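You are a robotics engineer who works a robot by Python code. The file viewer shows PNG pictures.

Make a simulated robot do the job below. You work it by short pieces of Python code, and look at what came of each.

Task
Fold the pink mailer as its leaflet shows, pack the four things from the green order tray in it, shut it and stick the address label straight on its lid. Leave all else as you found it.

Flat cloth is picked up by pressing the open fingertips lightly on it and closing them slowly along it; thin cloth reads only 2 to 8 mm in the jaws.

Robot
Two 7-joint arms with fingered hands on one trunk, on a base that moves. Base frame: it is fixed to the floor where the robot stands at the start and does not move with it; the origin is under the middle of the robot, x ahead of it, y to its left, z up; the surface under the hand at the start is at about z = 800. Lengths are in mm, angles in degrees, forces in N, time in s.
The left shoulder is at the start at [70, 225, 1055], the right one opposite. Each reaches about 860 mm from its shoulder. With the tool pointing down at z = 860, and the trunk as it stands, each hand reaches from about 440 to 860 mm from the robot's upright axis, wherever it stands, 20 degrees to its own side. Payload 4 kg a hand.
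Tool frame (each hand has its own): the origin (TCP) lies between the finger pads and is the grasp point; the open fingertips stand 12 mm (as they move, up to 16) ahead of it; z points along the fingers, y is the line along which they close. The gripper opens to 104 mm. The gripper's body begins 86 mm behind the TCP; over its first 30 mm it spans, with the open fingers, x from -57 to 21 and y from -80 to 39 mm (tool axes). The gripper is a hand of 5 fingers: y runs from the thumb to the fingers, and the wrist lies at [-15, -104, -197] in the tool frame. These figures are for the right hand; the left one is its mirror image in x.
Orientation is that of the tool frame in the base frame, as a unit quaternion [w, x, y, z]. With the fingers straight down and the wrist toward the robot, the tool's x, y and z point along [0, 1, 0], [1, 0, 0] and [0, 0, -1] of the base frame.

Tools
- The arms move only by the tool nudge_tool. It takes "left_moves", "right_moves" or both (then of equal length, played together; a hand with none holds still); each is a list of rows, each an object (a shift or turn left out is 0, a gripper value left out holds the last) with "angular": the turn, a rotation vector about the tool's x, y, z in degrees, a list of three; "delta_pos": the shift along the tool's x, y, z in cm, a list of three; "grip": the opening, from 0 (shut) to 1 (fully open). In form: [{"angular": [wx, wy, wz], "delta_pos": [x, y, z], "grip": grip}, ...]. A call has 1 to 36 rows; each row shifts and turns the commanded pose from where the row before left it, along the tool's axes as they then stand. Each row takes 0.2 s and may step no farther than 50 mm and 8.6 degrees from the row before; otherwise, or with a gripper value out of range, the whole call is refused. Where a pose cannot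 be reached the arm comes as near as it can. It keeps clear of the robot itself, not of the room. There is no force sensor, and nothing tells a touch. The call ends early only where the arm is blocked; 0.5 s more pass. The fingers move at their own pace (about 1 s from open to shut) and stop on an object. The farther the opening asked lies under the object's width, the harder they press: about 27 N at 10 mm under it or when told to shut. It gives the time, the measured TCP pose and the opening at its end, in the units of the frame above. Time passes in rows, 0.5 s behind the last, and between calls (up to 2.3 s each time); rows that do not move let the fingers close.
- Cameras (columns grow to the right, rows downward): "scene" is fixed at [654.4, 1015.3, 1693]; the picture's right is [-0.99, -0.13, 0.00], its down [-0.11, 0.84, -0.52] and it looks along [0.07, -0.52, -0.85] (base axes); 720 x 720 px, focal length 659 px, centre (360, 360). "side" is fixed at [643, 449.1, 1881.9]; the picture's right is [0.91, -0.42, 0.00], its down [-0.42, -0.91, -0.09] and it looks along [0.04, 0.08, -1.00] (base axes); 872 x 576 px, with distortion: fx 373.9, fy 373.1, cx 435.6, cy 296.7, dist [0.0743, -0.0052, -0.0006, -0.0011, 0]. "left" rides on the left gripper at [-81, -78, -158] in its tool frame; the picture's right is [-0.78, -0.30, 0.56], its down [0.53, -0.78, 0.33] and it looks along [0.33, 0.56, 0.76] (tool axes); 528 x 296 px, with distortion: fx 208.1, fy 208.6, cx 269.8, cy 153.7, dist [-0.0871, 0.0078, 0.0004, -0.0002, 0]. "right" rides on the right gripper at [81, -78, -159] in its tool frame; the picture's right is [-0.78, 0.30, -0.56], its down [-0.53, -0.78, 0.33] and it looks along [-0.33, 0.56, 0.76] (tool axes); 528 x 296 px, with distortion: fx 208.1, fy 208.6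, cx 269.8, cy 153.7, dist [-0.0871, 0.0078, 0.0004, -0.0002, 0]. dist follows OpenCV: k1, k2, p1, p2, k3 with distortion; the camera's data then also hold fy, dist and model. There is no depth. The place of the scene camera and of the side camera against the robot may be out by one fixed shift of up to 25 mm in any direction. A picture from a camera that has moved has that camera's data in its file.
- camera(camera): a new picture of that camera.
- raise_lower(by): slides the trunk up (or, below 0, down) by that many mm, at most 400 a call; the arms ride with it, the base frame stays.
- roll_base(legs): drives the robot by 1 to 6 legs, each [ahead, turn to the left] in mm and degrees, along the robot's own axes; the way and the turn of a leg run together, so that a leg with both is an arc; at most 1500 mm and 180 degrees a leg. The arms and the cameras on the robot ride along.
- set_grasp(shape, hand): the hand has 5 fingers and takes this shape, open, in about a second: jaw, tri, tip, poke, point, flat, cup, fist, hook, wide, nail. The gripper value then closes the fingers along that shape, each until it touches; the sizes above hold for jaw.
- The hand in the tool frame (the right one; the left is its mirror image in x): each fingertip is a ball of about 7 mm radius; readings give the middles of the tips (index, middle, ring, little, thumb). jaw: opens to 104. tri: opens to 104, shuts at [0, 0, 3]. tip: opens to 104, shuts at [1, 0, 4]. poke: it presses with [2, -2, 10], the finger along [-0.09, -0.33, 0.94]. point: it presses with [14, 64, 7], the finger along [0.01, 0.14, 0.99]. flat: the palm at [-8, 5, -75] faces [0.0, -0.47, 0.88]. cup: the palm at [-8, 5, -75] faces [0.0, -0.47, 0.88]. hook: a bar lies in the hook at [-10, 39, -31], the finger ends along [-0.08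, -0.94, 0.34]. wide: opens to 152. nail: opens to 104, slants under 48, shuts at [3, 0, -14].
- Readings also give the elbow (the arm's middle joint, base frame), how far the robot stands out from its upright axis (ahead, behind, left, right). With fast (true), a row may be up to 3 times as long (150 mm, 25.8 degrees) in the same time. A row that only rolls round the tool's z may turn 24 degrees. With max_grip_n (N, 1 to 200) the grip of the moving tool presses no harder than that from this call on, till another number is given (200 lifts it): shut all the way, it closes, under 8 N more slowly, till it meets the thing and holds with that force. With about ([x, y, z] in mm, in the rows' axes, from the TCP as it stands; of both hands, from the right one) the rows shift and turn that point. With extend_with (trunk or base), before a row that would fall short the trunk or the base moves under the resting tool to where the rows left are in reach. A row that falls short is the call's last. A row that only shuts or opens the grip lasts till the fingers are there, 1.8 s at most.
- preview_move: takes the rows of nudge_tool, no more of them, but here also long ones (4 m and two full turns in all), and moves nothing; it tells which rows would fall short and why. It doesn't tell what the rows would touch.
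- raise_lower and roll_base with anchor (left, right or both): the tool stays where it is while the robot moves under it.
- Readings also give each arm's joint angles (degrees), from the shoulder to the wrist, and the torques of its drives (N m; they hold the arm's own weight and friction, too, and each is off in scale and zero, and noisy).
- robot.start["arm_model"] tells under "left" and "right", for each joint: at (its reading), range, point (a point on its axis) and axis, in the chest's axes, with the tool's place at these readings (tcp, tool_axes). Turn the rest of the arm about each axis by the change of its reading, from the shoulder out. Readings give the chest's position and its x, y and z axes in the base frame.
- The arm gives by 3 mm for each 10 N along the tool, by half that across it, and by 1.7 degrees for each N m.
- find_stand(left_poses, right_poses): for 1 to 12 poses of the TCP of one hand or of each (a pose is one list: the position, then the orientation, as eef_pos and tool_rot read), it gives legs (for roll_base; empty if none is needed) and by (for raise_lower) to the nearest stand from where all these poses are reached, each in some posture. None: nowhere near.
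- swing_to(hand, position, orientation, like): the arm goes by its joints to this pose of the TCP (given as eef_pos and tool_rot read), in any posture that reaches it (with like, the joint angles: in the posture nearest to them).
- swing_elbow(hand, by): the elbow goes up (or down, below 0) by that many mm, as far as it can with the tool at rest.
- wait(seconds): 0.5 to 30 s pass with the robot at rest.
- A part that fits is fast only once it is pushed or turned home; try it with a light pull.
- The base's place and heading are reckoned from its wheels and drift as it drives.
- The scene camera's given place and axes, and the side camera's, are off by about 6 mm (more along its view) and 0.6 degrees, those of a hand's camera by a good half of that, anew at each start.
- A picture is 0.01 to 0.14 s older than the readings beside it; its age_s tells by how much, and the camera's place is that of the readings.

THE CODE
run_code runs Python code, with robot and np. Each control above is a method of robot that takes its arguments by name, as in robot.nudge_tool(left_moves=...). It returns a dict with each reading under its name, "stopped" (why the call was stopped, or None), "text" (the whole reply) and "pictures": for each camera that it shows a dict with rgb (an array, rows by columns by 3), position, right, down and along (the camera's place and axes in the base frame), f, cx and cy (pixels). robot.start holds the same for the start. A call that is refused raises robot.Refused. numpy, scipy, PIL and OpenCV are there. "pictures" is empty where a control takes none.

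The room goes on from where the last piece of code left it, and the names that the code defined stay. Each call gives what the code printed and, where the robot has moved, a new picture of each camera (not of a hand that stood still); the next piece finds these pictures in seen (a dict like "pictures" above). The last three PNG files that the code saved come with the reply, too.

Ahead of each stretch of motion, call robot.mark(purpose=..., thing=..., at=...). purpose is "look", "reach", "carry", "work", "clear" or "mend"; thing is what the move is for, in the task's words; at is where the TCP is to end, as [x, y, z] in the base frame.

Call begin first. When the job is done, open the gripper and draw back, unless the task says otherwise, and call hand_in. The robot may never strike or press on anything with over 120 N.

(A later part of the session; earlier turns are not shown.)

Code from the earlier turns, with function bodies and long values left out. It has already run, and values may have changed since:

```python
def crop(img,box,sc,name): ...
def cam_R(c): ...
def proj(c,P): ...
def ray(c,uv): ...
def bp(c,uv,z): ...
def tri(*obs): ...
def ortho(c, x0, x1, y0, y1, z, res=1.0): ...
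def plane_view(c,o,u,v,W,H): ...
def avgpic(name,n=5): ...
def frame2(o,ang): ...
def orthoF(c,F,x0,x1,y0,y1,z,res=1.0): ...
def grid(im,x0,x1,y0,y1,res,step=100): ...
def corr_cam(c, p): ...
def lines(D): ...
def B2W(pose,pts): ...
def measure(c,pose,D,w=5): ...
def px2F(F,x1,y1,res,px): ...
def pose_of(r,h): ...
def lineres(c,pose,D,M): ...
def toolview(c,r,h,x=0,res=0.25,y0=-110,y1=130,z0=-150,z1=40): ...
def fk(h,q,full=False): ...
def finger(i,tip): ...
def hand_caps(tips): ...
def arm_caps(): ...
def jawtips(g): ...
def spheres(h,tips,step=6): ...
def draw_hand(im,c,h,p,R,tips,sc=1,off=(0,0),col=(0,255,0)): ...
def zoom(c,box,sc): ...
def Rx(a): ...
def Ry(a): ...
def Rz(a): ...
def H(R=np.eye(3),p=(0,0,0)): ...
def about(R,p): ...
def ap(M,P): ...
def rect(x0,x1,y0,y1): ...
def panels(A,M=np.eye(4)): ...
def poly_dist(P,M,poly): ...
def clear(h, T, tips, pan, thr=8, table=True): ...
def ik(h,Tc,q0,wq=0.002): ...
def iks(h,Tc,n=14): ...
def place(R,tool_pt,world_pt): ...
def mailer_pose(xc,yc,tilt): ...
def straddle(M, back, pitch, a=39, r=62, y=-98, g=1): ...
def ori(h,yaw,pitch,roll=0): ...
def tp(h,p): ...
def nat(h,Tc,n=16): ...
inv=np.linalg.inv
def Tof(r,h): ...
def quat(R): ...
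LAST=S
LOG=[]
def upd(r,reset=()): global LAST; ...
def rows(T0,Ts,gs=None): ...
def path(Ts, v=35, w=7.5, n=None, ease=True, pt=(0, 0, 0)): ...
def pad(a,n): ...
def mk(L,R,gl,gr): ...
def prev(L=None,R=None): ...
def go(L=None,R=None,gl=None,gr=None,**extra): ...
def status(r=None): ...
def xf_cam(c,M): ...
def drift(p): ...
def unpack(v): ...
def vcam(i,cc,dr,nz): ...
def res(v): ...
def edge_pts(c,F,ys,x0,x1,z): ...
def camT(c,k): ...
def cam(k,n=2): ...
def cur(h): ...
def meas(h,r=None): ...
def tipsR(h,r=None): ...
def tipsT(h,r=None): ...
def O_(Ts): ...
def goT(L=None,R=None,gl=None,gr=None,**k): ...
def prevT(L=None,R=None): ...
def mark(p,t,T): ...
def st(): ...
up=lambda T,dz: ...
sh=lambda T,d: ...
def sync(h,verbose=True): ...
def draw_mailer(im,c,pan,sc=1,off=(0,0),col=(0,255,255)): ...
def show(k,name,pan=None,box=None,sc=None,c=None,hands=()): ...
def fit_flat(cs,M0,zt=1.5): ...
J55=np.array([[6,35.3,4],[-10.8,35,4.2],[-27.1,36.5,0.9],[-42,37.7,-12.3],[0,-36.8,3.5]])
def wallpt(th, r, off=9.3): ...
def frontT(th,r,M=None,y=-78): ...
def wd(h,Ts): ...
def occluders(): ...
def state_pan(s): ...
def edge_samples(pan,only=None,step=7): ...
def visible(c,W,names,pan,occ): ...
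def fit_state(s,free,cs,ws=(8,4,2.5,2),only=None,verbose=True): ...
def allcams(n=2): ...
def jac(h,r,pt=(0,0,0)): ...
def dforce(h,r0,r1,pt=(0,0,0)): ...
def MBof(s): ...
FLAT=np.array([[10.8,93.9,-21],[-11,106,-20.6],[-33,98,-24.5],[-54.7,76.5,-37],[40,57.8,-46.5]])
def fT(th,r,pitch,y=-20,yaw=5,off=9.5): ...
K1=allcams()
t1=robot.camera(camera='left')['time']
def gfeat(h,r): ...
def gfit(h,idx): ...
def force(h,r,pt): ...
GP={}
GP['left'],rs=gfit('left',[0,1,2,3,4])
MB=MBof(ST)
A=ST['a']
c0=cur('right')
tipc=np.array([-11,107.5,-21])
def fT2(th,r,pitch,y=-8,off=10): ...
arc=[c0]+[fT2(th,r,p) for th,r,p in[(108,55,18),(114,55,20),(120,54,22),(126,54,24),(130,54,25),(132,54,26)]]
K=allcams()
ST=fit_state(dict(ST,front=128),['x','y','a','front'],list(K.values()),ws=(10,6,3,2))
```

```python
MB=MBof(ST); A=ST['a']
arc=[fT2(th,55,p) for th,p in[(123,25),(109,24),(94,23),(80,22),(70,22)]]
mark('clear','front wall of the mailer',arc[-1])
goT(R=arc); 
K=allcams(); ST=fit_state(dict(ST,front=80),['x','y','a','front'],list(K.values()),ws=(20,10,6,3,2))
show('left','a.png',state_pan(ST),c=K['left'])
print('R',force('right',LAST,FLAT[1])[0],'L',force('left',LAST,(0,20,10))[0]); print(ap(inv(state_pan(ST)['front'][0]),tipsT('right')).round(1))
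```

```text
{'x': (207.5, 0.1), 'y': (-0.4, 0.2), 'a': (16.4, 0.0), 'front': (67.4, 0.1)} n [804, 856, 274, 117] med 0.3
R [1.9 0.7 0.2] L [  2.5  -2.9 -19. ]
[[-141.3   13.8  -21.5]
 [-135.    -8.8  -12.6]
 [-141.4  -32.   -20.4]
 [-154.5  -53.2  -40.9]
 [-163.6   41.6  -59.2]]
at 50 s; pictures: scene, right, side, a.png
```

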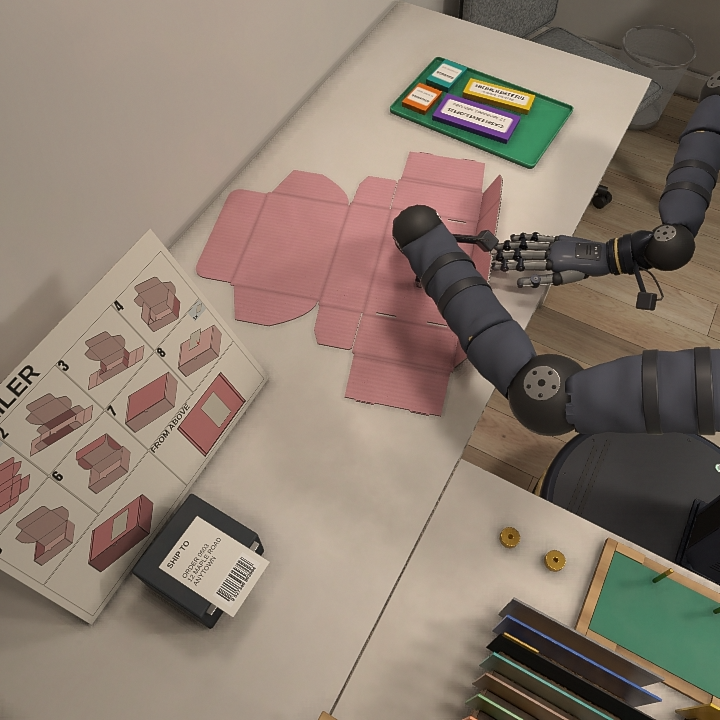

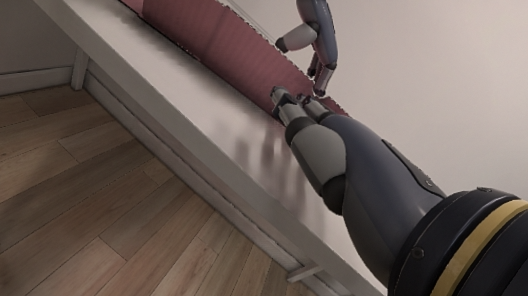

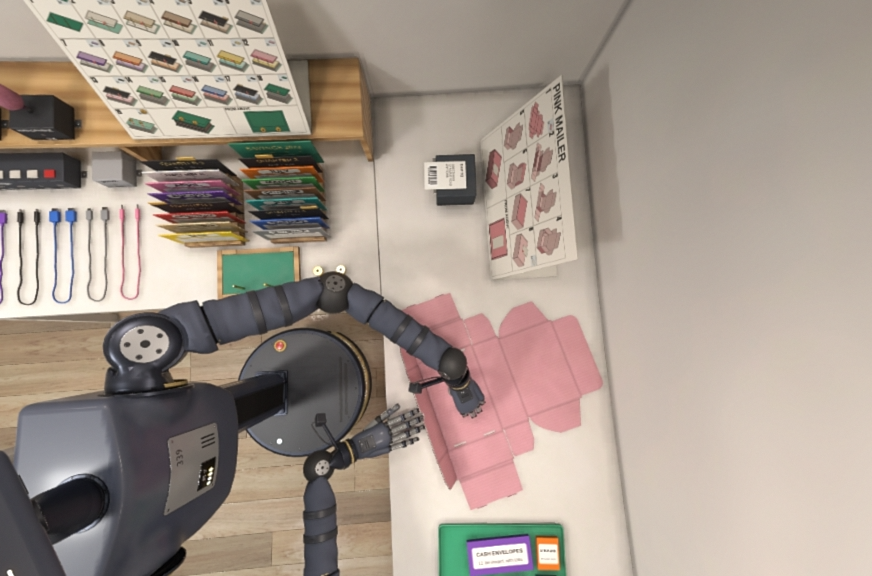

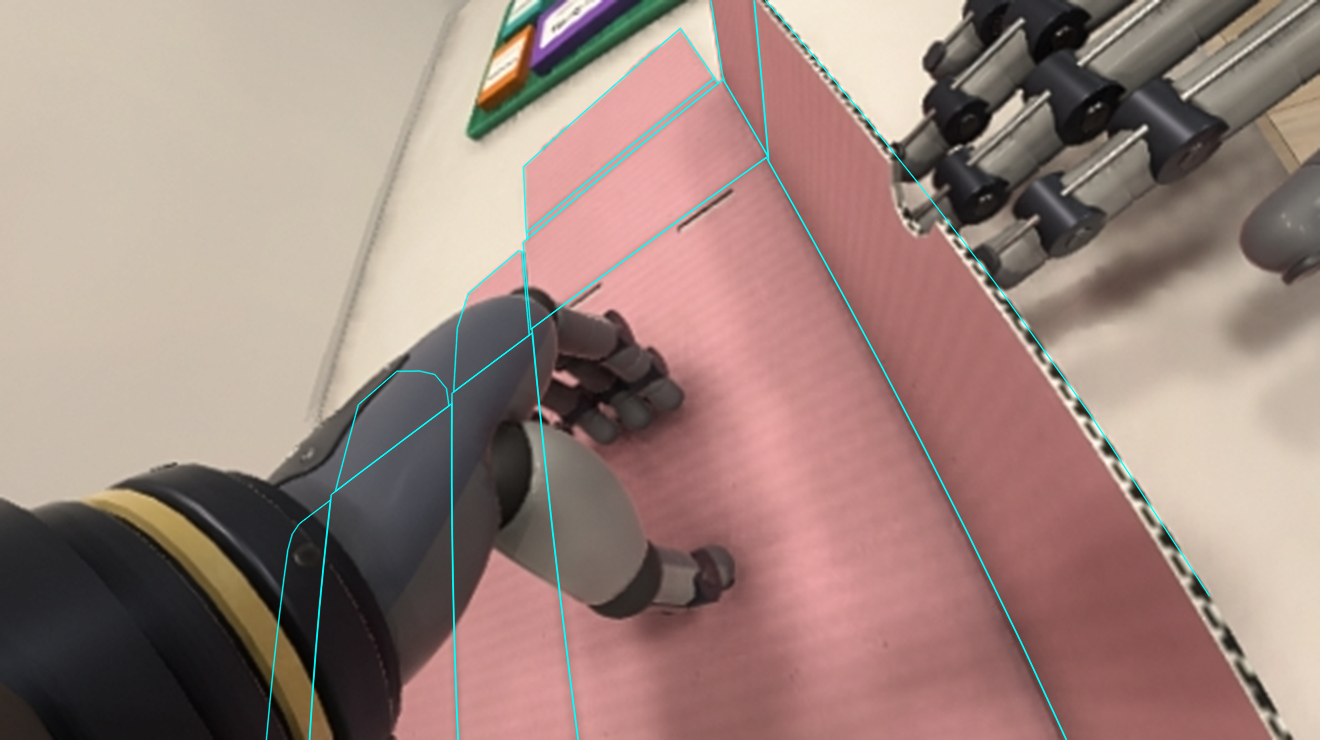

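```python
arc=[fT2(th,56,p) for th,p in[(62,23),(50,25),(40,27),(34,28)]]
mark('clear','front wall of the mailer',arc[-1])
goT(R=arc); 
K=allcams(); ST=fit_state(dict(ST,front=45),['x','y','a','front'],list(K.values()),ws=(20,10,6,3,2))
show('left','a.png',state_pan(ST),c=K['left'])
print('R',force('right',LAST,FLAT[1])[0],'L',force('left',LAST,(0,20,10))[0]); print(ap(inv(state_pan(ST)['front'][0]),tipsT('right')).round(1))
```

```text
{'x': (207.6, 0.1), 'y': (0.0, 0.2), 'a': (16.3, 0.0), 'front': (63.0, 0.2)} n [799, 859, 283, 90] med 0.3
R [-0.2 -0.2  0.2] L [  3.1  -5.3 -20. ]
[[-129.8   14.6  -49.2]
 [-124.6   -9.   -38.9]
 [-129.8  -31.2  -47.7]
 [-142.3  -52.6  -68.3]
 [-151.4   42.   -87.6]]
at 51 s; pictures: scene, right, side, a.png
```

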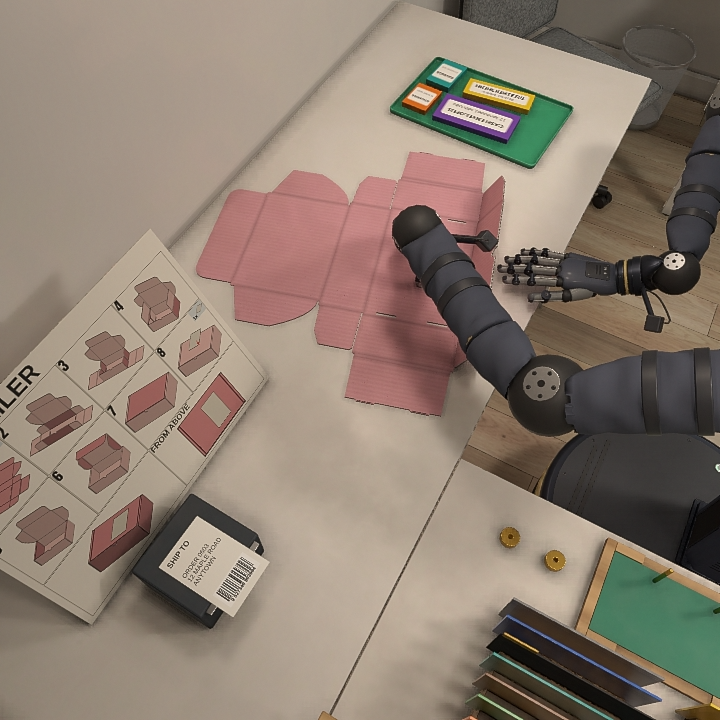

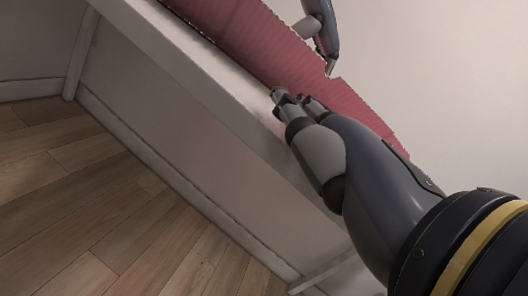

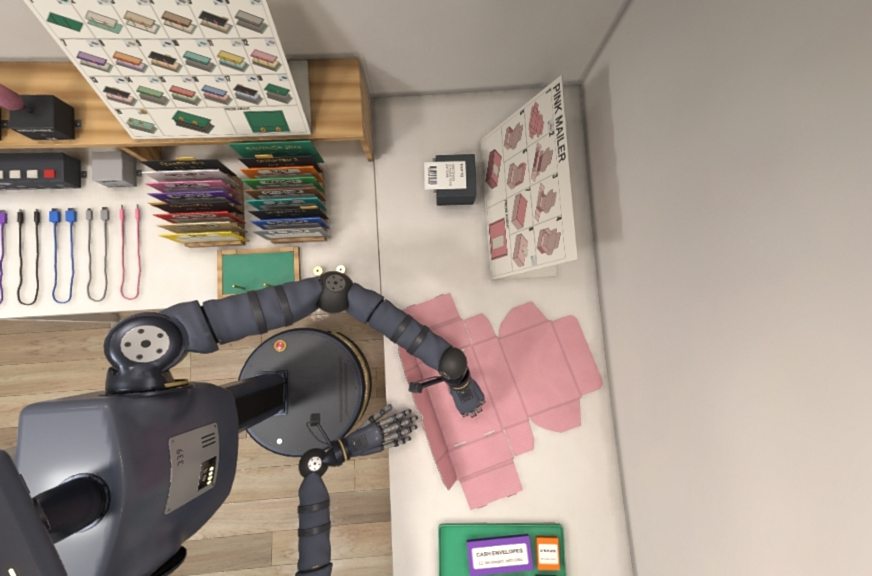

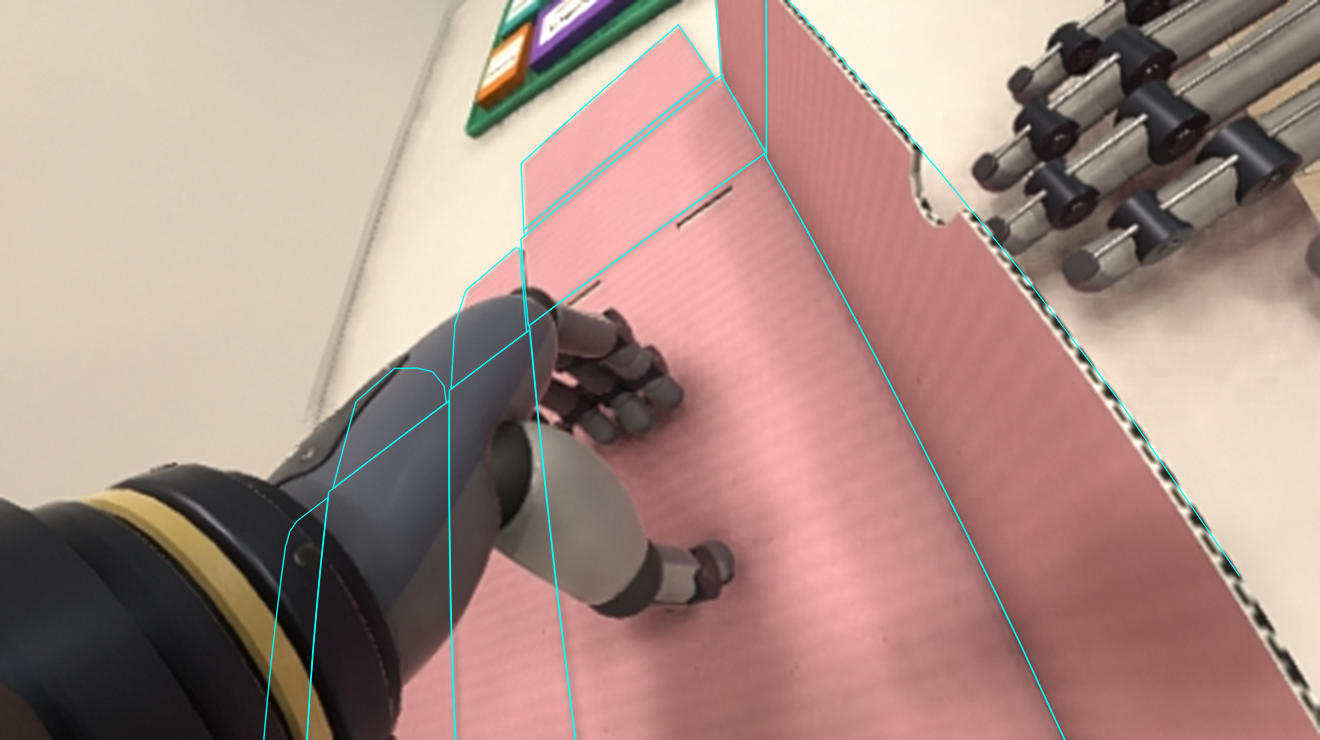

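```python
MB=MBof(ST); A=ST['a']
Th=MB@H(ori('left',85,0),(40,0,0)); Th[2,3]=5.0
PL=path([cur('left'),up(cur('left'),17),up(Th,17)],v=18)+path([up(Th,17),Th],n=3)
spec=[(48,27),(62,25),(77,23),(92,22),(106,21),(119,20),(131,19),(143,17),(154,14),(164,11),(172,9),(178,8)]
arc=[fT2(th,55,p,y=-10,off=np.interp(th,[90,130,178],[12,7,6])) for th,p in spec]
for (th,p),T in list(zip(spec,arc))[6:]:
    pn=state_pan(dict(ST,front=min(th,172))); print(th,ap(T,tipc).round(),clear('right',T,FLAT,pn,3),'|',clear('left',up(Th,10),J55,{'front':pn['front']},12,False))
mark('work','front wall of the mailer',arc[-1])
goT(L=PL,R=[cur('right')]*(len(PL)-1)+arc); st()
K=allcams(); ST=fit_state(dict(ST,front=165),['x','y','a','front'],list(K.values()),ws=(14,8,4,2))
show('left','a.png',state_pan(ST),c=K['left'])
print('R',force('right',LAST,FLAT[1])[0],'L',force('left',LAST,(0,20,10))[0]); print(ap(inv(state_pan(ST)['front'][0]),tipsT('right')).round(1))
```

```text
131 [162. -24.  47.] front/M3:-0.6 | 
143 [170. -21.  39.] front/M3:-1.1 | 
154 [177. -19.  31.] front/I3:1.4 front/M3:-1.5 | 
164 [181. -18.  22.] front/I3:-0.4 front/M3:-1.8 front/R3:2.8 | 
172 [184. -17.  15.] front/I3:-1.9 front/M3:-2.1 front/R3:1.7 | 
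178 [185. -17.   9.] base/I3:-1.7 base/M3:-0.4 base/R3:2.3 front/I2:2.8 front/I3:-7.6 front/M3:-7.5 front/R3:-4.1 table/I3:-0.1 table/M3:1.2 | 
left T [245.6  11.2  15.7] err [-0.3 -0.  10.7] rot [-0.1 -0.7 -0. ] w 56.9 q [65, 12, -65, 42, 87, -58, -50] elb [-59. 242. 250.]
   tips [[-5.3, 36.7, 3.9], [10.3, 35.9, 3.9], [27.1, 36.5, 0.9], [42.0, 37.7, -12.3], [0.9, -36.1, 2.7]] 
   inT [[254.1, -24.9, 12.0], [268.3, -18.5, 12.1], [284.2, -12.9, 15.3], [298.3, -8.6, 28.6], [233.4, 45.2, 12.8]] tq [17.05, -2.13, 0.71, 2.19, -0.2, -0.52, 0.05]
right T [ 78.  -33.3 -18. ] err [-4.3  2.3  8.9] rot [ 1.5 -4.  -0.5] w 0.1 q [61, 26, -99, 105, 8, -65, 85] elb [ -99. -384.  230.]
   tips [[11.9, 96.7, -25.2], [-12.0, 114.5, -30.5], [-33.5, 98.6, -24.4], [-54.7, 76.5, -37.0], [40.0, 57.8, -46.5]] 
   inT [[160.5, 2.3, 27.2], [182.7, -16.3, 36.0], [174.9, -40.8, 26.6], [157.4, -67.9, 34.1], [112.0, 17.6, 39.9]] tq [14.77, 0.28, 6.67, -3.45, -0.33, 0.54, 0.13]
t 55.3 chest [-436.1  -28.9  379.9]
{'x': (220.5, 0.1), 'y': (3.3, 0.2), 'a': (17.4, 0.0), 'front': (143.6, 0.3)} n [731, 705, 215, 275] med 0.31
R [ 19.6   7.7 -14. ] L [ -1.4  -3.6 -16.3]
[[-116.9   17.    -6.8]
 [-134.7   -7.4   -4.6]
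 [-117.2  -28.4   -5.8]
 [-101.7  -49.   -26.6]
 [ -90.9   46.2  -41.8]]
at 55 s; pictures: scene, right, left, side, a.png
```

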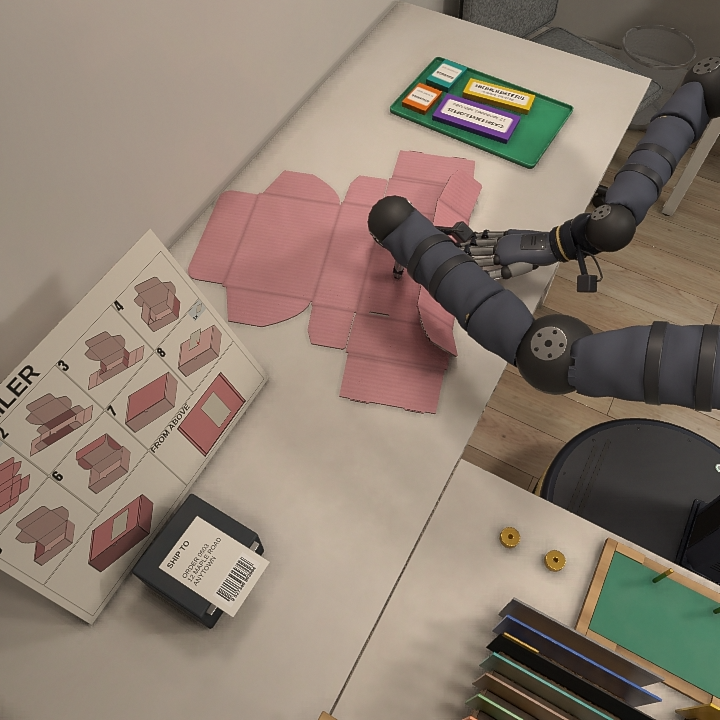

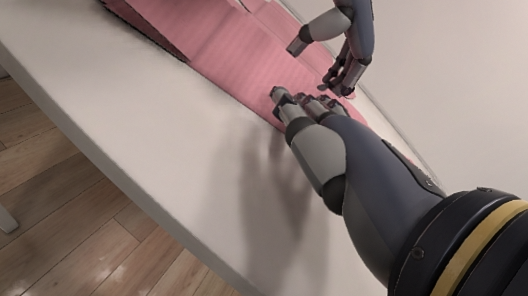

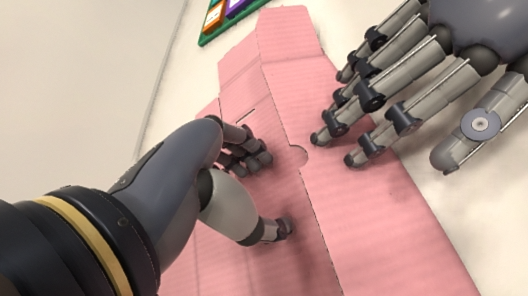

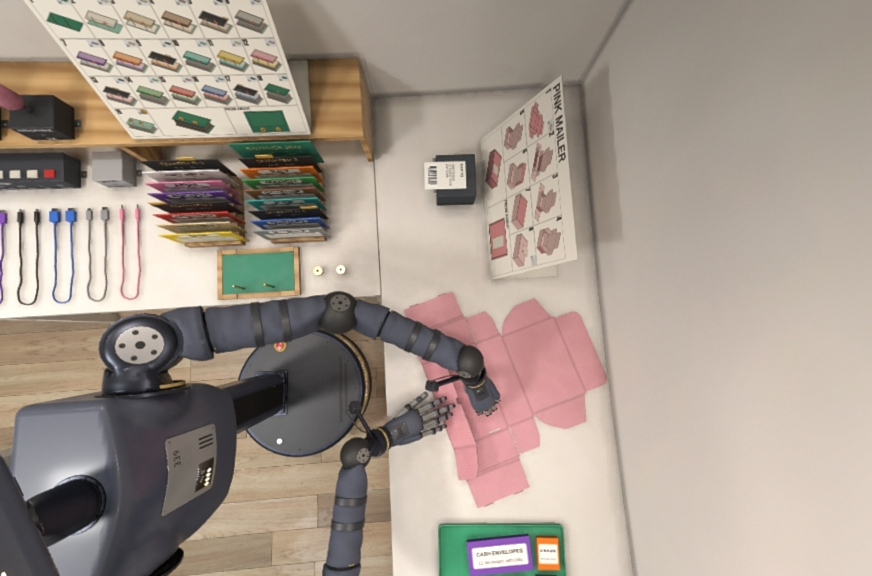

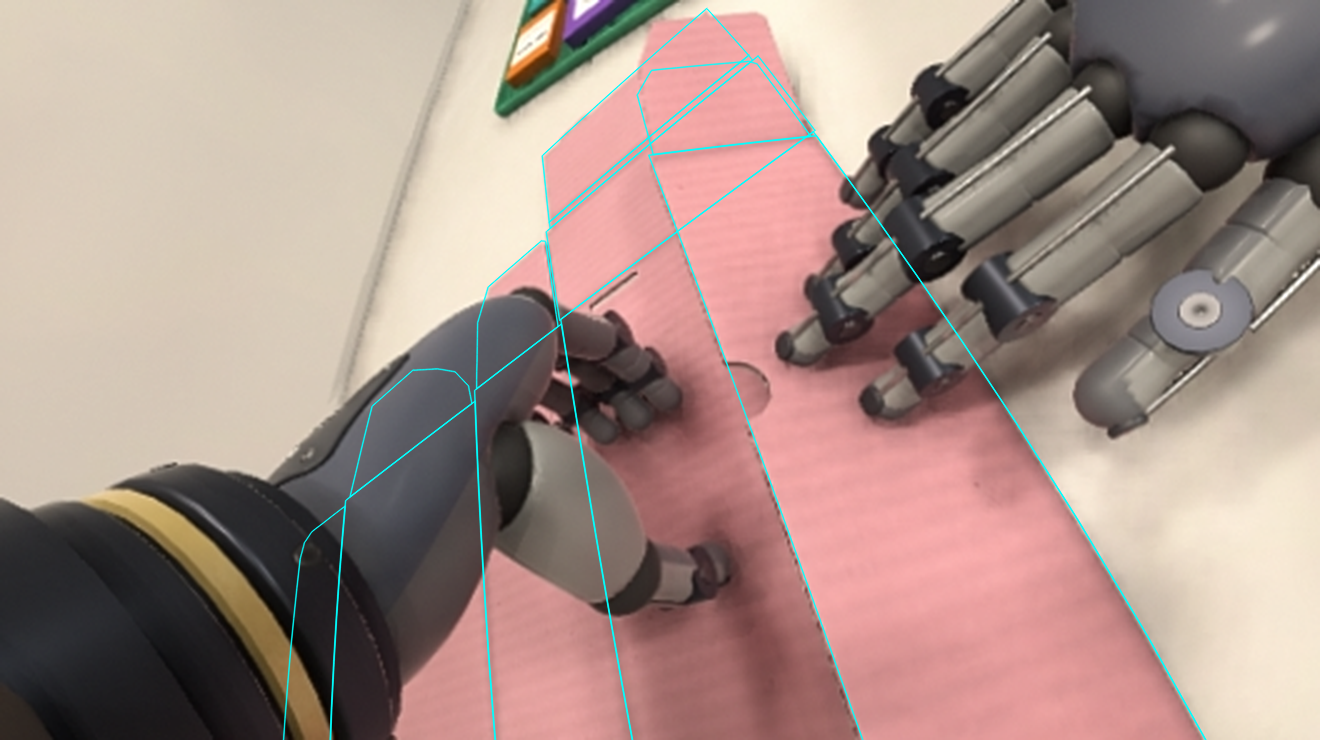

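```python
s2=fit_state(dict(ST,feR=-20,feL=-20),['front','feR','feL'],list(K.values()),ws=(10,6,3,2))
show('scene','b.png',state_pan(s2),c=K['scene'],box=(370,130,520,380),sc=5)
MB=MBof(ST); A=ST['a']
arc=[fT2(th,55,p,y=-10) for th,p in[(150,12),(135,15),(118,18),(100,20),(82,22),(66,23),(56,24)]]
mark('clear','front wall of the mailer',arc[-1])
goT(R=arc); 
K=allcams(); ST=fit_state(dict(ST,front=72),['x','y','a','front','feR','feL'],list(K.values()),ws=(20,10,6,3,2))
show('left','a.png',state_pan(ST),c=K['left'])
print('R',force('right',LAST,FLAT[1])[0],'L',force('left',LAST,(0,20,10))[0]); print(ap(inv(state_pan(ST)['front'][0]),tipsT('right')).round(1)); st()
```

```text
{'front': (143.8, 0.2), 'feR': (-20.2, 0.5), 'feL': (-22.2, 0.4)} n [742, 702, 219, 274] med 0.27
{'x': (221.1, 0.1), 'y': (2.9, 0.2), 'a': (17.6, 0.0), 'front': (74.5, 0.2), 'feR': (-7.2, 0.4), 'feL': (-6.9, 0.6)} n [770, 790, 251, 94] med 0.34
R [0.2 0.1 0.1] L [  0.9  -2.8 -19.7]
[[-132.2   13.2  -39. ]
 [-127.9   -9.2  -27.6]
 [-131.1  -29.9  -36.7]
 [-140.8  -53.1  -60.1]
 [-147.8   41.7  -79.4]]
left T [246.5  10.8  15.1] err [ 0.5 -0.5 10.1] rot [-0.  -0.5 -0.1] w 56.9 q [65, 12, -65, 43, 87, -58, -51] elb [-53. 242. 250.]
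   tips [[-6.8, 36.7, 4.2], [10.3, 35.9, 3.9], [27.1, 36.5, 0.9], [42.0, 37.7, -12.3], [0.4, -35.4, 2.2]] 
   inT [[253.4, -25.9, 11.0], [269.1, -18.9, 11.4], [284.9, -13.4, 14.6], [299.1, -9.2, 27.9], [234.1, 44.0, 12.8]] tq [14.85, 0.25, 0.24, 1.19, -0.7, -0.25, -0.07]
right T [ 20.  -58.5 -22.8] err [ 0.3  0.3 -0.8] rot [ 0.2  0.3 -0.2] w 0.1 q [51, 34, -103, 117, -19, -70, 94] elb [-146. -423.  199.]
   tips [[11.7, 95.7, -25.3], [-10.7, 106.5, -19.5], [-31.4, 98.1, -24.0], [-54.7, 76.5, -37.0], [40.0, 57.8, -46.5]] 
   inT [[90.5, -24.6, 39.0], [108.8, -42.3, 37.9], [105.9, -64.9, 38.5], [88.9, -94.6, 41.6], [40.8, -10.4, 43.2]] tq [12.24, 0.56, 5.73, 3.94, -1.23, 0.12, 0.25]
t 57.9 chest [-431.7  -27.3  381.5]
at 58 s; pictures: scene, right, side, b.png, a.png
```

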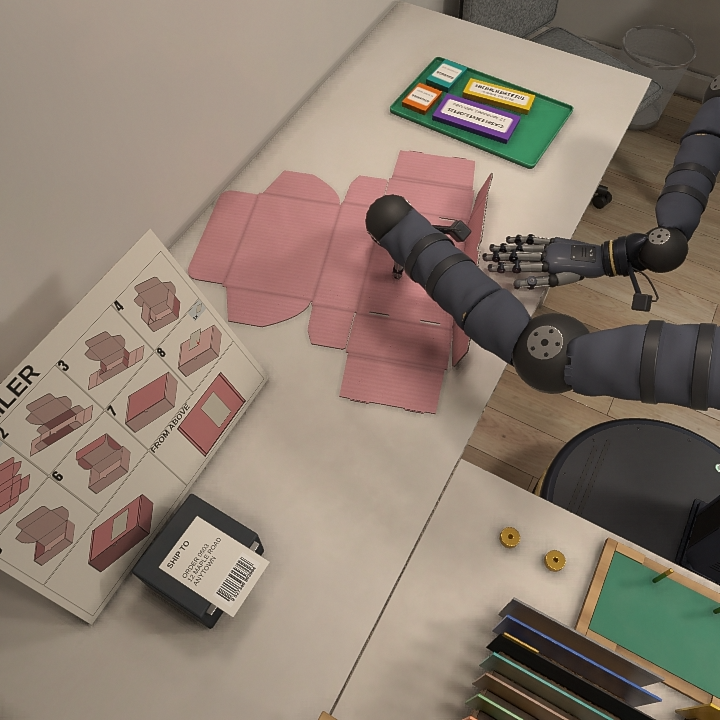

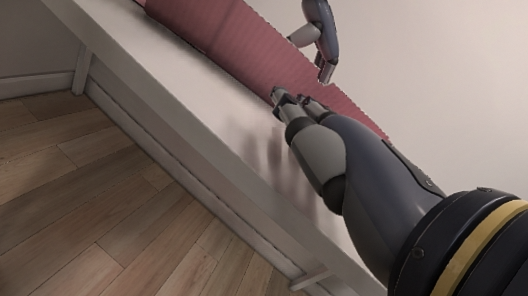

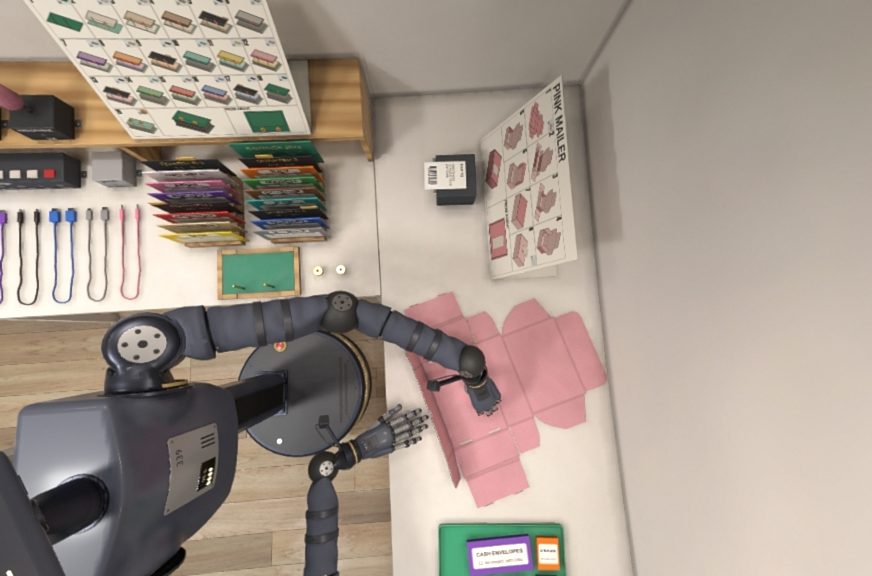

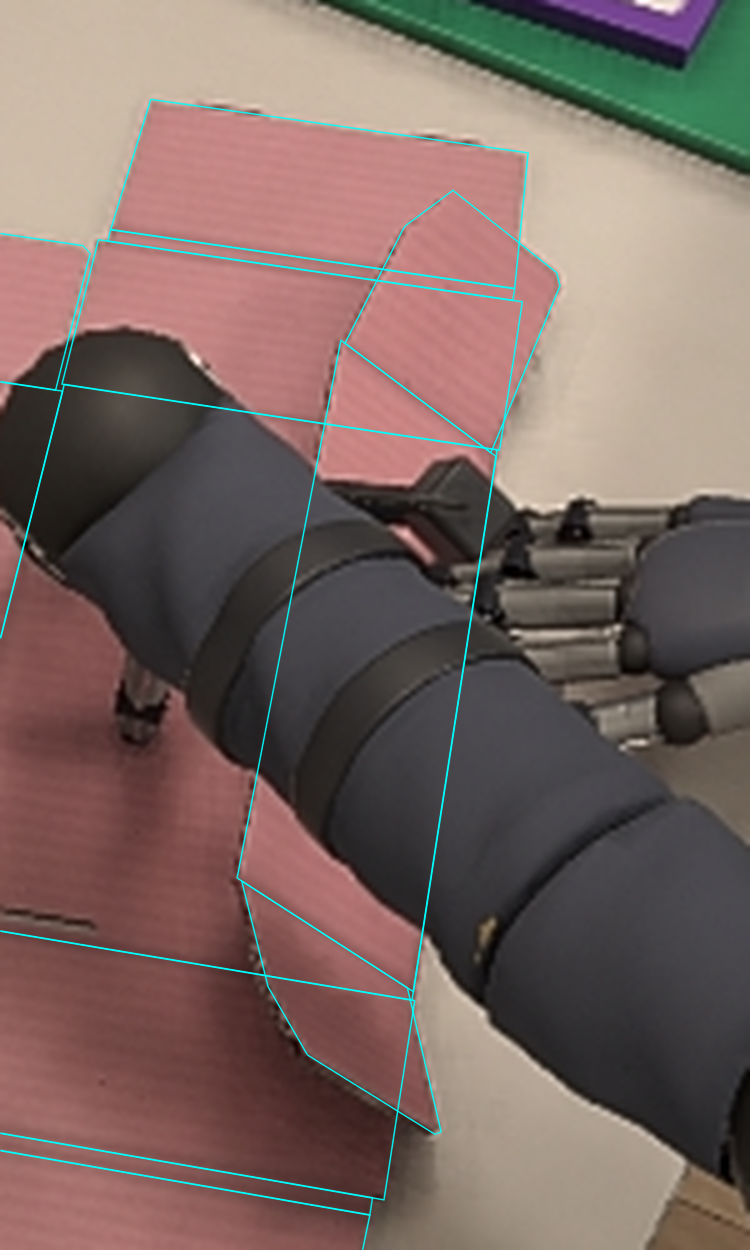

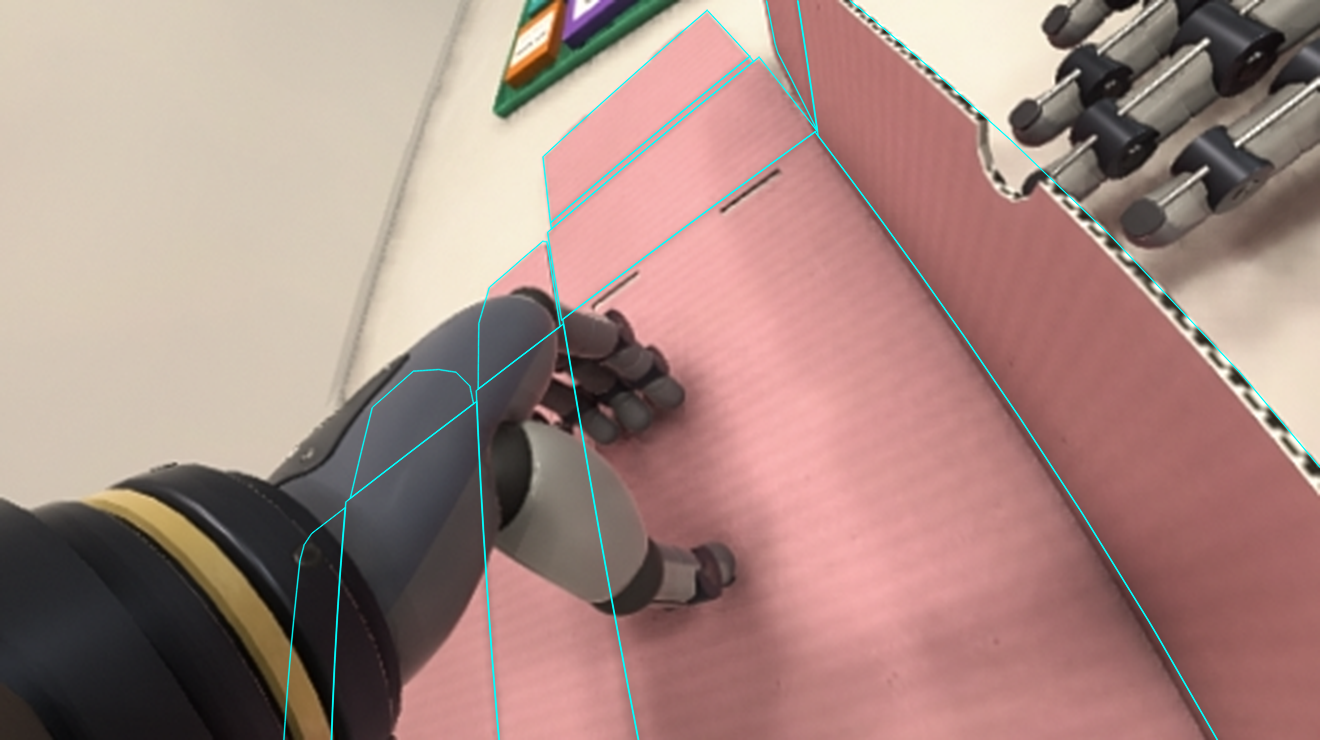

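```python
print(ST)
def handleT(s,r=52,y=12,roll=20,lag=0):
    M=state_pan(s)['front'][0]   # wall frame: -x is up the wall, +z inner side
    return M@place(ori('left',0,90-lag)@Ry(roll),(0,0,0),(-81.5-r,y,0))
def palmT(s,slope,ip,r=62,y=-95,off=8.5,roll=0):
    M=state_pan(s)['back'][0]
    R=ori('right',90+ip,0)@np.eye(3)
    f=np.array([0,0.73,0.683]); f/=np.linalg.norm(f); n=np.array([0,-f[2],f[1]]); x=np.array([1.,0,0])
    # finger along +y, palm normal +z, thumb toward +x
    R=np.column_stack([[1,0,0],[0,1,0],[0,0,1]])@np.array([x,f,n]); 
    R=Rz(ip)@Rx(-slope)@Ry(-roll)@R
    return M@place(R,FLAT[1],(81.5+r,y,-off))
SD=dict(ST,x=42,y=-12,a=0)
SR=dict(SD,tilt=30,back=-15,lid=-8)
def chk(h,T,zc=290):
    Tc=inv(H(np.eye(3),(-432,-27,zc)))@T; return nat(h,Tc,10), ap(T,tp(h,[-15,-104,-197])).round(), ap(T,tp(h,[84,-84,-167])).round()
J0=jawtips(0.0)
for nm,s in[('grasp',ST),('drag',SD),('rock',SR)]:
    for roll in(0,25):
        T=handleT(s,roll=roll); print(nm,roll,T[:3,2].round(2),chk('left',T),clear('left',T,J0,state_pan(s),2))
for s,sl,ip,off in[(SR,8,0,40),(dict(SD,tilt=10),8,0,8.5),(dict(SD,back=60),4,6,8.5),(dict(SD,back=100),3,10,8.5),(dict(SD,back=140),3,14,8.5)]:
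    T=palmT(s,sl,ip,off=off); print(s.get('back'),np.linalg.det(T).round(2),ap(T,FLAT[1]).round(),chk('right',T),clear('right',T,FLAT,state_pan(s),4))
def holdflat(s,h='left',x=38,y=20,slope=30,yaw=15,z=8):
    return MBof(s)@place(ori(h,yaw,43-slope),tp(h,FLAT[1]),(x,y,z))
for b in(120,130,140): 
    s=dict(SD,back=b,lid=0); T=holdflat(s); print(b,chk('left',T),clear('left',T,FLAT,state_pan(s),3))
```

```text
{'x': 221.14590919981887, 'y': 2.9362476940815783, 'a': 17.567416321664673, 'front': 74.46217522755052, 'feR': -7.169127919973867, 'feL': -6.88112562237866}
grasp 0 [ 0.26  0.08 -0.96] ([(18, [90, 13, -103, 104, 37, -97, 112], [395, 283, -6])], array([-24., -46., 213.]), array([  32., -133.,  189.])) front/I3:-0.8 front/M3:-0.8 front/R3:0.2 front/T3:-0.3
grasp 25 [ 0.1   0.48 -0.87] ([(3, [39, -15, -46, 86, -43, -112, 37], [281, 127, -235])], array([   5., -126.,  201.]), array([  64., -188.,  140.])) front/I3:-0.8 front/M3:-0.7 front/R3:0.2 front/T3:-0.3
drag 0 [ 0.27  0.   -0.96] ([(3, [10, 1, -53, 141, -34, -109, 33], [142, 214, -322])], array([-207.,   15.,  213.]), array([-179.,  -84.,  189.])) front/I3:-0.8 front/M3:-0.8 front/R3:0.2 front/T3:-0.3
drag 25 [ 0.24  0.42 -0.87] ([(8, [4, -14, -57, 127, -65, -107, 12], [104, 130, -315])], array([-203.,  -70.,  201.]), array([-166., -147.,  140.])) front/I3:-0.8 front/M3:-0.7 front/R3:0.2 front/T3:-0.2
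rock 0 [ 0.71  0.   -0.7 ] ([(10, [8, 23, -80, 134, -68, -89, 68], [118, 335, -308])], array([-285.,   15.,   81.]), array([-250.,  -84.,   74.])) front/I3:-0.7 front/M3:-0.7 front/R3:0.3 front/T3:-0.3
rock 25 [ 0.65  0.42 -0.63] ([(21, [-1, 5, -73, 120, -87, -94, 48], [70, 234, -330])], array([-277.,  -70.,   72.]), array([-213., -147.,   38.])) front/I3:-0.8 front/M3:-0.7 front/R3:0.3 front/T3:-0.3
-15 1.0 [ 177. -107.   40.] ([(32, [43, 29, -28, 61, 130, -83, 79], [282, -375, -205])], array([ 159., -376.,   90.]), array([ 254., -340.,  119.])) beR/L1:-3.9 beR/palm:-8.8 dustR/T2:-0.6 dustR/T3:-0.6
None 1.0 [ 184. -107.   25.] ([(31, [45, 28, -31, 54, 132, -84, 79], [293, -369, -197])], array([ 171., -376.,   76.]), array([ 268., -340.,   96.])) back/I2:-3.1 back/I3:-3.1 back/L3:-2.3 back/M2:-3.2 back/M3:-2.0 back/R2:-5.6 back/R3:-5.6 lid/I2:-2.8 lid/I3:-7.1 beR/I1:0.3 beR/I2:-1.0 beR/I3:-1.0 beR/L1:3.6 beR/L2:-0.8 beR/L3:-3.6 beR/M1:-10.1 beR/M2:-6.8 beR/M3:2.2 beR/R1:-10.2 beR/R2:-10.2 beR/R3:-5.2 beR/palm:-6.1 dustR/I1:0.6 dustR/I2:-6.0 dustR/I3:-6.0
60 1.0 [ 162. -107.   50.] ([(27, [41, 33, -33, 65, 132, -88, 33], [269, -395, -201])], array([ 145., -378.,   88.]), array([ 187., -332.,  173.])) back/I2:-1.3 back/I3:-1.6 back/L3:1.2 back/M2:-1.3 back/M3:-0.6 back/R2:-3.7 back/R3:-3.7 lid/I2:-5.1 lid/I3:-7.7 beR/I1:3.3 beR/I2:1.3 beR/I3:1.5 beR/L1:-1.0 beR/L2:-4.0 beR/L3:-5.8 beR/M1:-10.7 beR/M2:-3.5 beR/M3:3.2 beR/R1:-10.7 beR/R2:-6.6 beR/R3:-3.8 beR/palm:-10.0 dustR/I1:-5.5 dustR/I2:-7.8 dustR/I3:-7.8 dustR/T3:0.9
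100 1.0 [ 121. -107.   63.] ([(35, [33, 43, -34, 84, 129, -76, -2], [221, -442, -199])], array([  85., -376.,  101.]), array([  63., -324.,  190.])) back/I2:0.2 back/I3:-1.2 back/L3:3.9 back/M2:-0.9 back/M3:-0.3 back/R2:-3.0 back/R3:-3.0 lid/I2:-6.7 lid/I3:-8.0 beR/I2:3.2 beR/I3:3.5 beR/L1:-2.1 beR/L2:-4.8 beR/L3:-6.4 beR/M1:-6.7 beR/M2:-2.7 beR/M3:3.6 beR/R1:-10.9 beR/R2:-5.7 beR/R3:-3.3 beR/palm:-10.7 dustR/I1:-7.9 dustR/I2:-8.3 dustR/I3:-8.3 dustR/T3:0.0
140 1.0 [  82. -107.   47.] ([(33, [24, 52, -40, 97, 131, -55, -46], [169, -479, -187])], array([  16., -373.,   65.]), array([ -55., -314.,  116.])) back/I2:1.7 back/I3:-0.9 back/M2:-0.9 back/M3:-0.3 back/R2:-2.7 back/R3:-3.0 lid/I2:-8.2 lid/I3:-8.2 beR/L1:-2.1 beR/L2:-4.8 beR/L3:-6.4 beR/M1:-4.3 beR/M2:-2.7 beR/M3:3.8 beR/R1:-10.9 beR/R2:-5.7 beR/R3:-3.3 beR/palm:-5.3 dustR/I1:-7.9 dustR/I2:-8.3 dustR/I3:-8.3 dustR/T3:0.0
120 ([(10, [24, 32, -60, 134, -3, -85, 54], [195, 383, -262])], array([-155.,   75.,  134.]), array([-155.,  -27.,  109.])) base/I3:-2.1 base/M3:0.2 base/R3:2.3 front/T1:-14.5 front/palm:-18.5 table/I3:-0.4 table/M3:1.9
130 ([(10, [11, 23, -47, 134, -7, -84, 40], [142, 342, -301])], array([-155.,   75.,  134.]), array([-155.,  -27.,  109.])) base/I3:-2.1 base/M3:0.2 base/R3:2.3 front/T1:-14.5 front/palm:-18.5 table/I3:-0.4 table/M3:1.9
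140 ([(10, [39, 37, -75, 134, 1, -85, 68], [246, 406, -213])], array([-155.,   75.,  134.]), array([-155.,  -27.,  109.])) base/I3:-2.1 base/M3:0.2 base/R3:2.3 front/T1:-14.5 front/palm:-18.5 table/I3:-0.4 table/M3:1.9
at 58 s; pictures: none, as the robot has not moved
```

```python
for nm,s in[('grasp',ST),('drag',SD),('rock',SR)]:
    for zc in(380,290):
        T=handleT(s,roll=-25); print(nm,zc,chk('left',T,zc),clear('left',T,J0,state_pan(s),2))
for x,slope,yaw in[(38,36,15),(38,40,15),(38,36,35),(45,34,35),(45,32,45)]:
    s=dict(SD,back=142,lid=5); T=holdflat(s,x=x,slope=slope,yaw=yaw,y=0); print(x,slope,yaw,chk('left',T),clear('left',T,FLAT,{k:v for k,v in state_pan(s).items() if k!='base'},5,False))
```

```text
grasp 380 ([(35, [35, 23, -62, 109, -8, -74, 91], [256, 335, -249])], array([-42.,  34., 189.]), array([  3., -59., 208.])) front/I3:-0.7 front/M3:-0.8 front/R3:0.3 front/T3:-0.2
grasp 290 ([(28, [26, 7, -38, 116, -10, -84, 63], [230, 251, -288])], array([-42.,  34., 189.]), array([  3., -59., 208.])) front/I3:-0.7 front/M3:-0.8 front/R3:0.3 front/T3:-0.2
drag 380 ([(6, [-8, 23, -40, 138, -12, -63, 56], [44, 342, -308])], array([-200.,   97.,  189.]), array([-185.,   -6.,  208.])) front/I3:-0.7 front/M3:-0.8 front/R3:0.3 front/T3:-0.2
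drag 290 ([], array([-200.,   97.,  189.]), array([-185.,   -6.,  208.])) front/I3:-0.7 front/M3:-0.8 front/R3:0.3 front/T3:-0.2
rock 380 ([(22, [-37, 6, -24, 122, -102, -4, 109], [-116, 251, -272])], array([-267.,   97.,   64.]), array([-264.,   -6.,   88.])) front/I3:-0.7 front/M3:-0.7 front/R3:0.3 front/T3:-0.3
rock 290 ([(6, [-6, 37, -61, 138, -62, -52, 88], [51, 409, -273])], array([-267.,   97.,   64.]), array([-264.,   -6.,   88.])) front/I3:-0.7 front/M3:-0.7 front/R3:0.3 front/T3:-0.3
38 36 15 ([(12, [21, 21, -53, 132, 1, -94, 45], [195, 330, -287])], array([-141.,   51.,  158.]), array([-144.,  -50.,  131.])) front/T1:-15.5 front/palm:-10.8 lid/palm:4.5 lid/wrist:-8.1 tuck/wrist:-27.8
38 40 15 ([(12, [45, 30, -72, 132, 17, -95, 67], [284, 373, -204])], array([-130.,   49.,  174.]), array([-135.,  -53.,  145.])) front/T1:-13.5 front/palm:-0.1 lid/M1:2.7 lid/R1:3.3 lid/palm:-2.8 lid/wrist:-19.9 tuck/cam:2.2 tuck/wrist:-46.7
38 36 35 ([(12, [21, 34, -43, 132, 25, -77, 25], [184, 396, -259])], array([-106.,  123.,  158.]), array([-144.,   29.,  131.])) front/T1:-4.3 front/palm:-4.8 front/wrist:0.1 back/L2:3.8 back/L3:3.3 back/R1:1.7 back/R2:1.7 back/R3:3.6 lid/M1:3.3 lid/R1:0.5 lid/R2:1.9 lid/palm:-4.9 lid/wrist:-31.7 tuck/wrist:-30.4 feL/wrist:3.1 dustL/palm:0.0 dustL/wrist:-29.8
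45 34 35 ([(13, [37, 44, -62, 131, 24, -66, 42], [227, 442, -194])], array([-103.,  126.,  150.]), array([-140.,   31.,  124.])) front/T1:-0.3 front/palm:-6.4 front/wrist:-7.5 back/L1:3.1 back/L2:1.0 back/L3:0.0 back/M1:3.9 back/M2:3.9 back/R1:-0.9 back/R2:-0.9 back/R3:0.1 lid/L1:3.8 lid/L2:4.1 lid/M1:2.7 lid/M2:4.1 lid/R1:-0.2 lid/R2:1.8 lid/palm:-5.2 lid/wrist:-28.3 tuck/wrist:-25.8 feL/wrist:-4.8 dustL/palm:1.4 dustL/wrist:-28.0
45 32 45 ([(17, [37, 50, -61, 127, 36, -53, 28], [215, 465, -174])], array([-80., 160., 142.]), array([-132.,   72.,  116.])) front/palm:4.6 front/wrist:-7.8 back/L1:-2.3 back/L2:-4.0 back/L3:-4.7 back/M1:2.8 back/M2:2.8 back/R1:-3.9 back/R2:-3.9 back/R3:-2.3 lid/L1:-0.4 lid/M1:0.9 lid/M2:4.1 lid/R1:-3.3 lid/palm:-8.6 lid/wrist:-12.5 tuck/wrist:2.9 feL/wrist:-10.2 dustL/palm:-5.2 dustL/wrist:-36.1
at 58 s; pictures: none, as the robot has not moved
```

```python
f_=np.array([0,0.73,0.683]); f_/=np.linalg.norm(f_); RFL=np.array([[1.,0,0],f_,[0,-f_[2],f_[1]]])  # tool -> (x thumb, y fingers, z palm normal)
def flatR(h,yaw,slope,sup):
    # flat hand pointing along yaw (0 ahead, 90 inward), slope down, sup: 0 palm down, 90 thumb up, 180 palm up
    R=Rz(yaw-90)@Rx(-slope)@Ry(-(180-sup))@RFL
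    return R if h=='right' else np.diag([1,-1,1])@R@np.diag([-1,1,1])
print((flatR('right',20,21,0)-ori('right',20,22)).round(2).max(), flatR('right',0,0,90)[:,0].round(2),(flatR('left',20,21,0)-ori('left',20,22)).round(2).max())
fl=lambda h,yaw,slope,sup,p: place(flatR(h,yaw,slope,sup),tp(h,FLAT[1]),p)
Tpre=fl('right',62,8,172,(178,-325,72))
PR=path([cur('right'),fl('right',28,20,25,(75,-150,95)),fl('right',45,16,95,(130,-280,135)),Tpre],v=40,w=8,pt=FLAT[1])
Tg=handleT(ST,roll=-40); Tg0=Tg@H(p=(0,0,-0))
Mw=state_pan(ST)['front'][0]; upw=-Mw[:3,0]
PL=path([cur('left'),up(cur('left'),40),sh(Tg,upw*62+[25,0,8]),sh(Tg,upw*35),Tg],v=25,w=6)
print(len(PL),len(PR)); J5=jawtips(0.5)
for T in PL: print(clear('left',T,J55,state_pan(ST),5),end='|')
print()
for T in PR: print(clear('right',T,FLAT,state_pan(ST),10),end='|')
print(); print(wd('right',PR)); prevT(L=PL,R=PR)
drag=path([Tg,handleT(dict(ST,x=190,y=0,a=15.5),roll=-40),handleT(SD,roll=-40)],v=16); rock=[handleT(dict(SD,tilt=t),roll=-40) for t in(6,12,18,24,30)]
prevT(L=[Tg]+drag+rock); print(wd('left',drag+rock))
prevT(R=[PR[8],PR[16],Tpre,palmT(SR,8,-3,r=54,off=40),palmT(dict(SD,tilt=10),8,-3,r=54,off=13),palmT(dict(SD,back=60),4,4,r=54,off=13),palmT(dict(SD,back=100),3,10,r=54,off=13),palmT(dict(SD,back=140),3,14,r=54,off=13)])
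```

```text
0.0 [ 0. -0.  1.] 0.0
21 23
||||||||||||||||||||front/palm:-2.0|
|||||||||||||||||||||||
[347, 314, 295, 290, 291, 297, 308, 322, 339, 356, 373, 390, 405, 420, 437, 455, 473, 491, 510, 529, 547, 565, 572]
23 rows: every row is in reach
left fingertips at the last pose, as now bent (base frame): [[578.0, 279.0, 861.0], [582.0, 292.0, 850.0], [586.0, 307.0, 844.0], [588.0, 326.0, 843.0], [510.0, 289.0, 839.0]]
right fingertips at the last pose, as now bent (base frame): [[487.0, -43.0, 880.0], [481.0, -19.0, 873.0], [460.0, -9.0, 873.0], [426.0, -7.0, 879.0], [473.0, -89.0, 900.0]]
19 rows: every row is in reach
left fingertips at the last pose, as now bent (base frame): [[385.0, 358.0, 843.0], [397.0, 368.0, 835.0], [408.0, 379.0, 831.0], [416.0, 397.0, 831.0], [342.0, 381.0, 789.0]]
[398, 387, 376, 365, 354, 344, 334, 325, 315, 306, 297, 289, 286, 294, 306, 323, 342, 363]
8 rows: every row is in reach
right fingertips at the last pose, as now bent (base frame): [[456.0, 219.0, 858.0], [478.0, 216.0, 844.0], [485.0, 199.0, 831.0], [481.0, 168.0, 815.0], [409.0, 200.0, 872.0]]
at 58 s; pictures: scene, side
```

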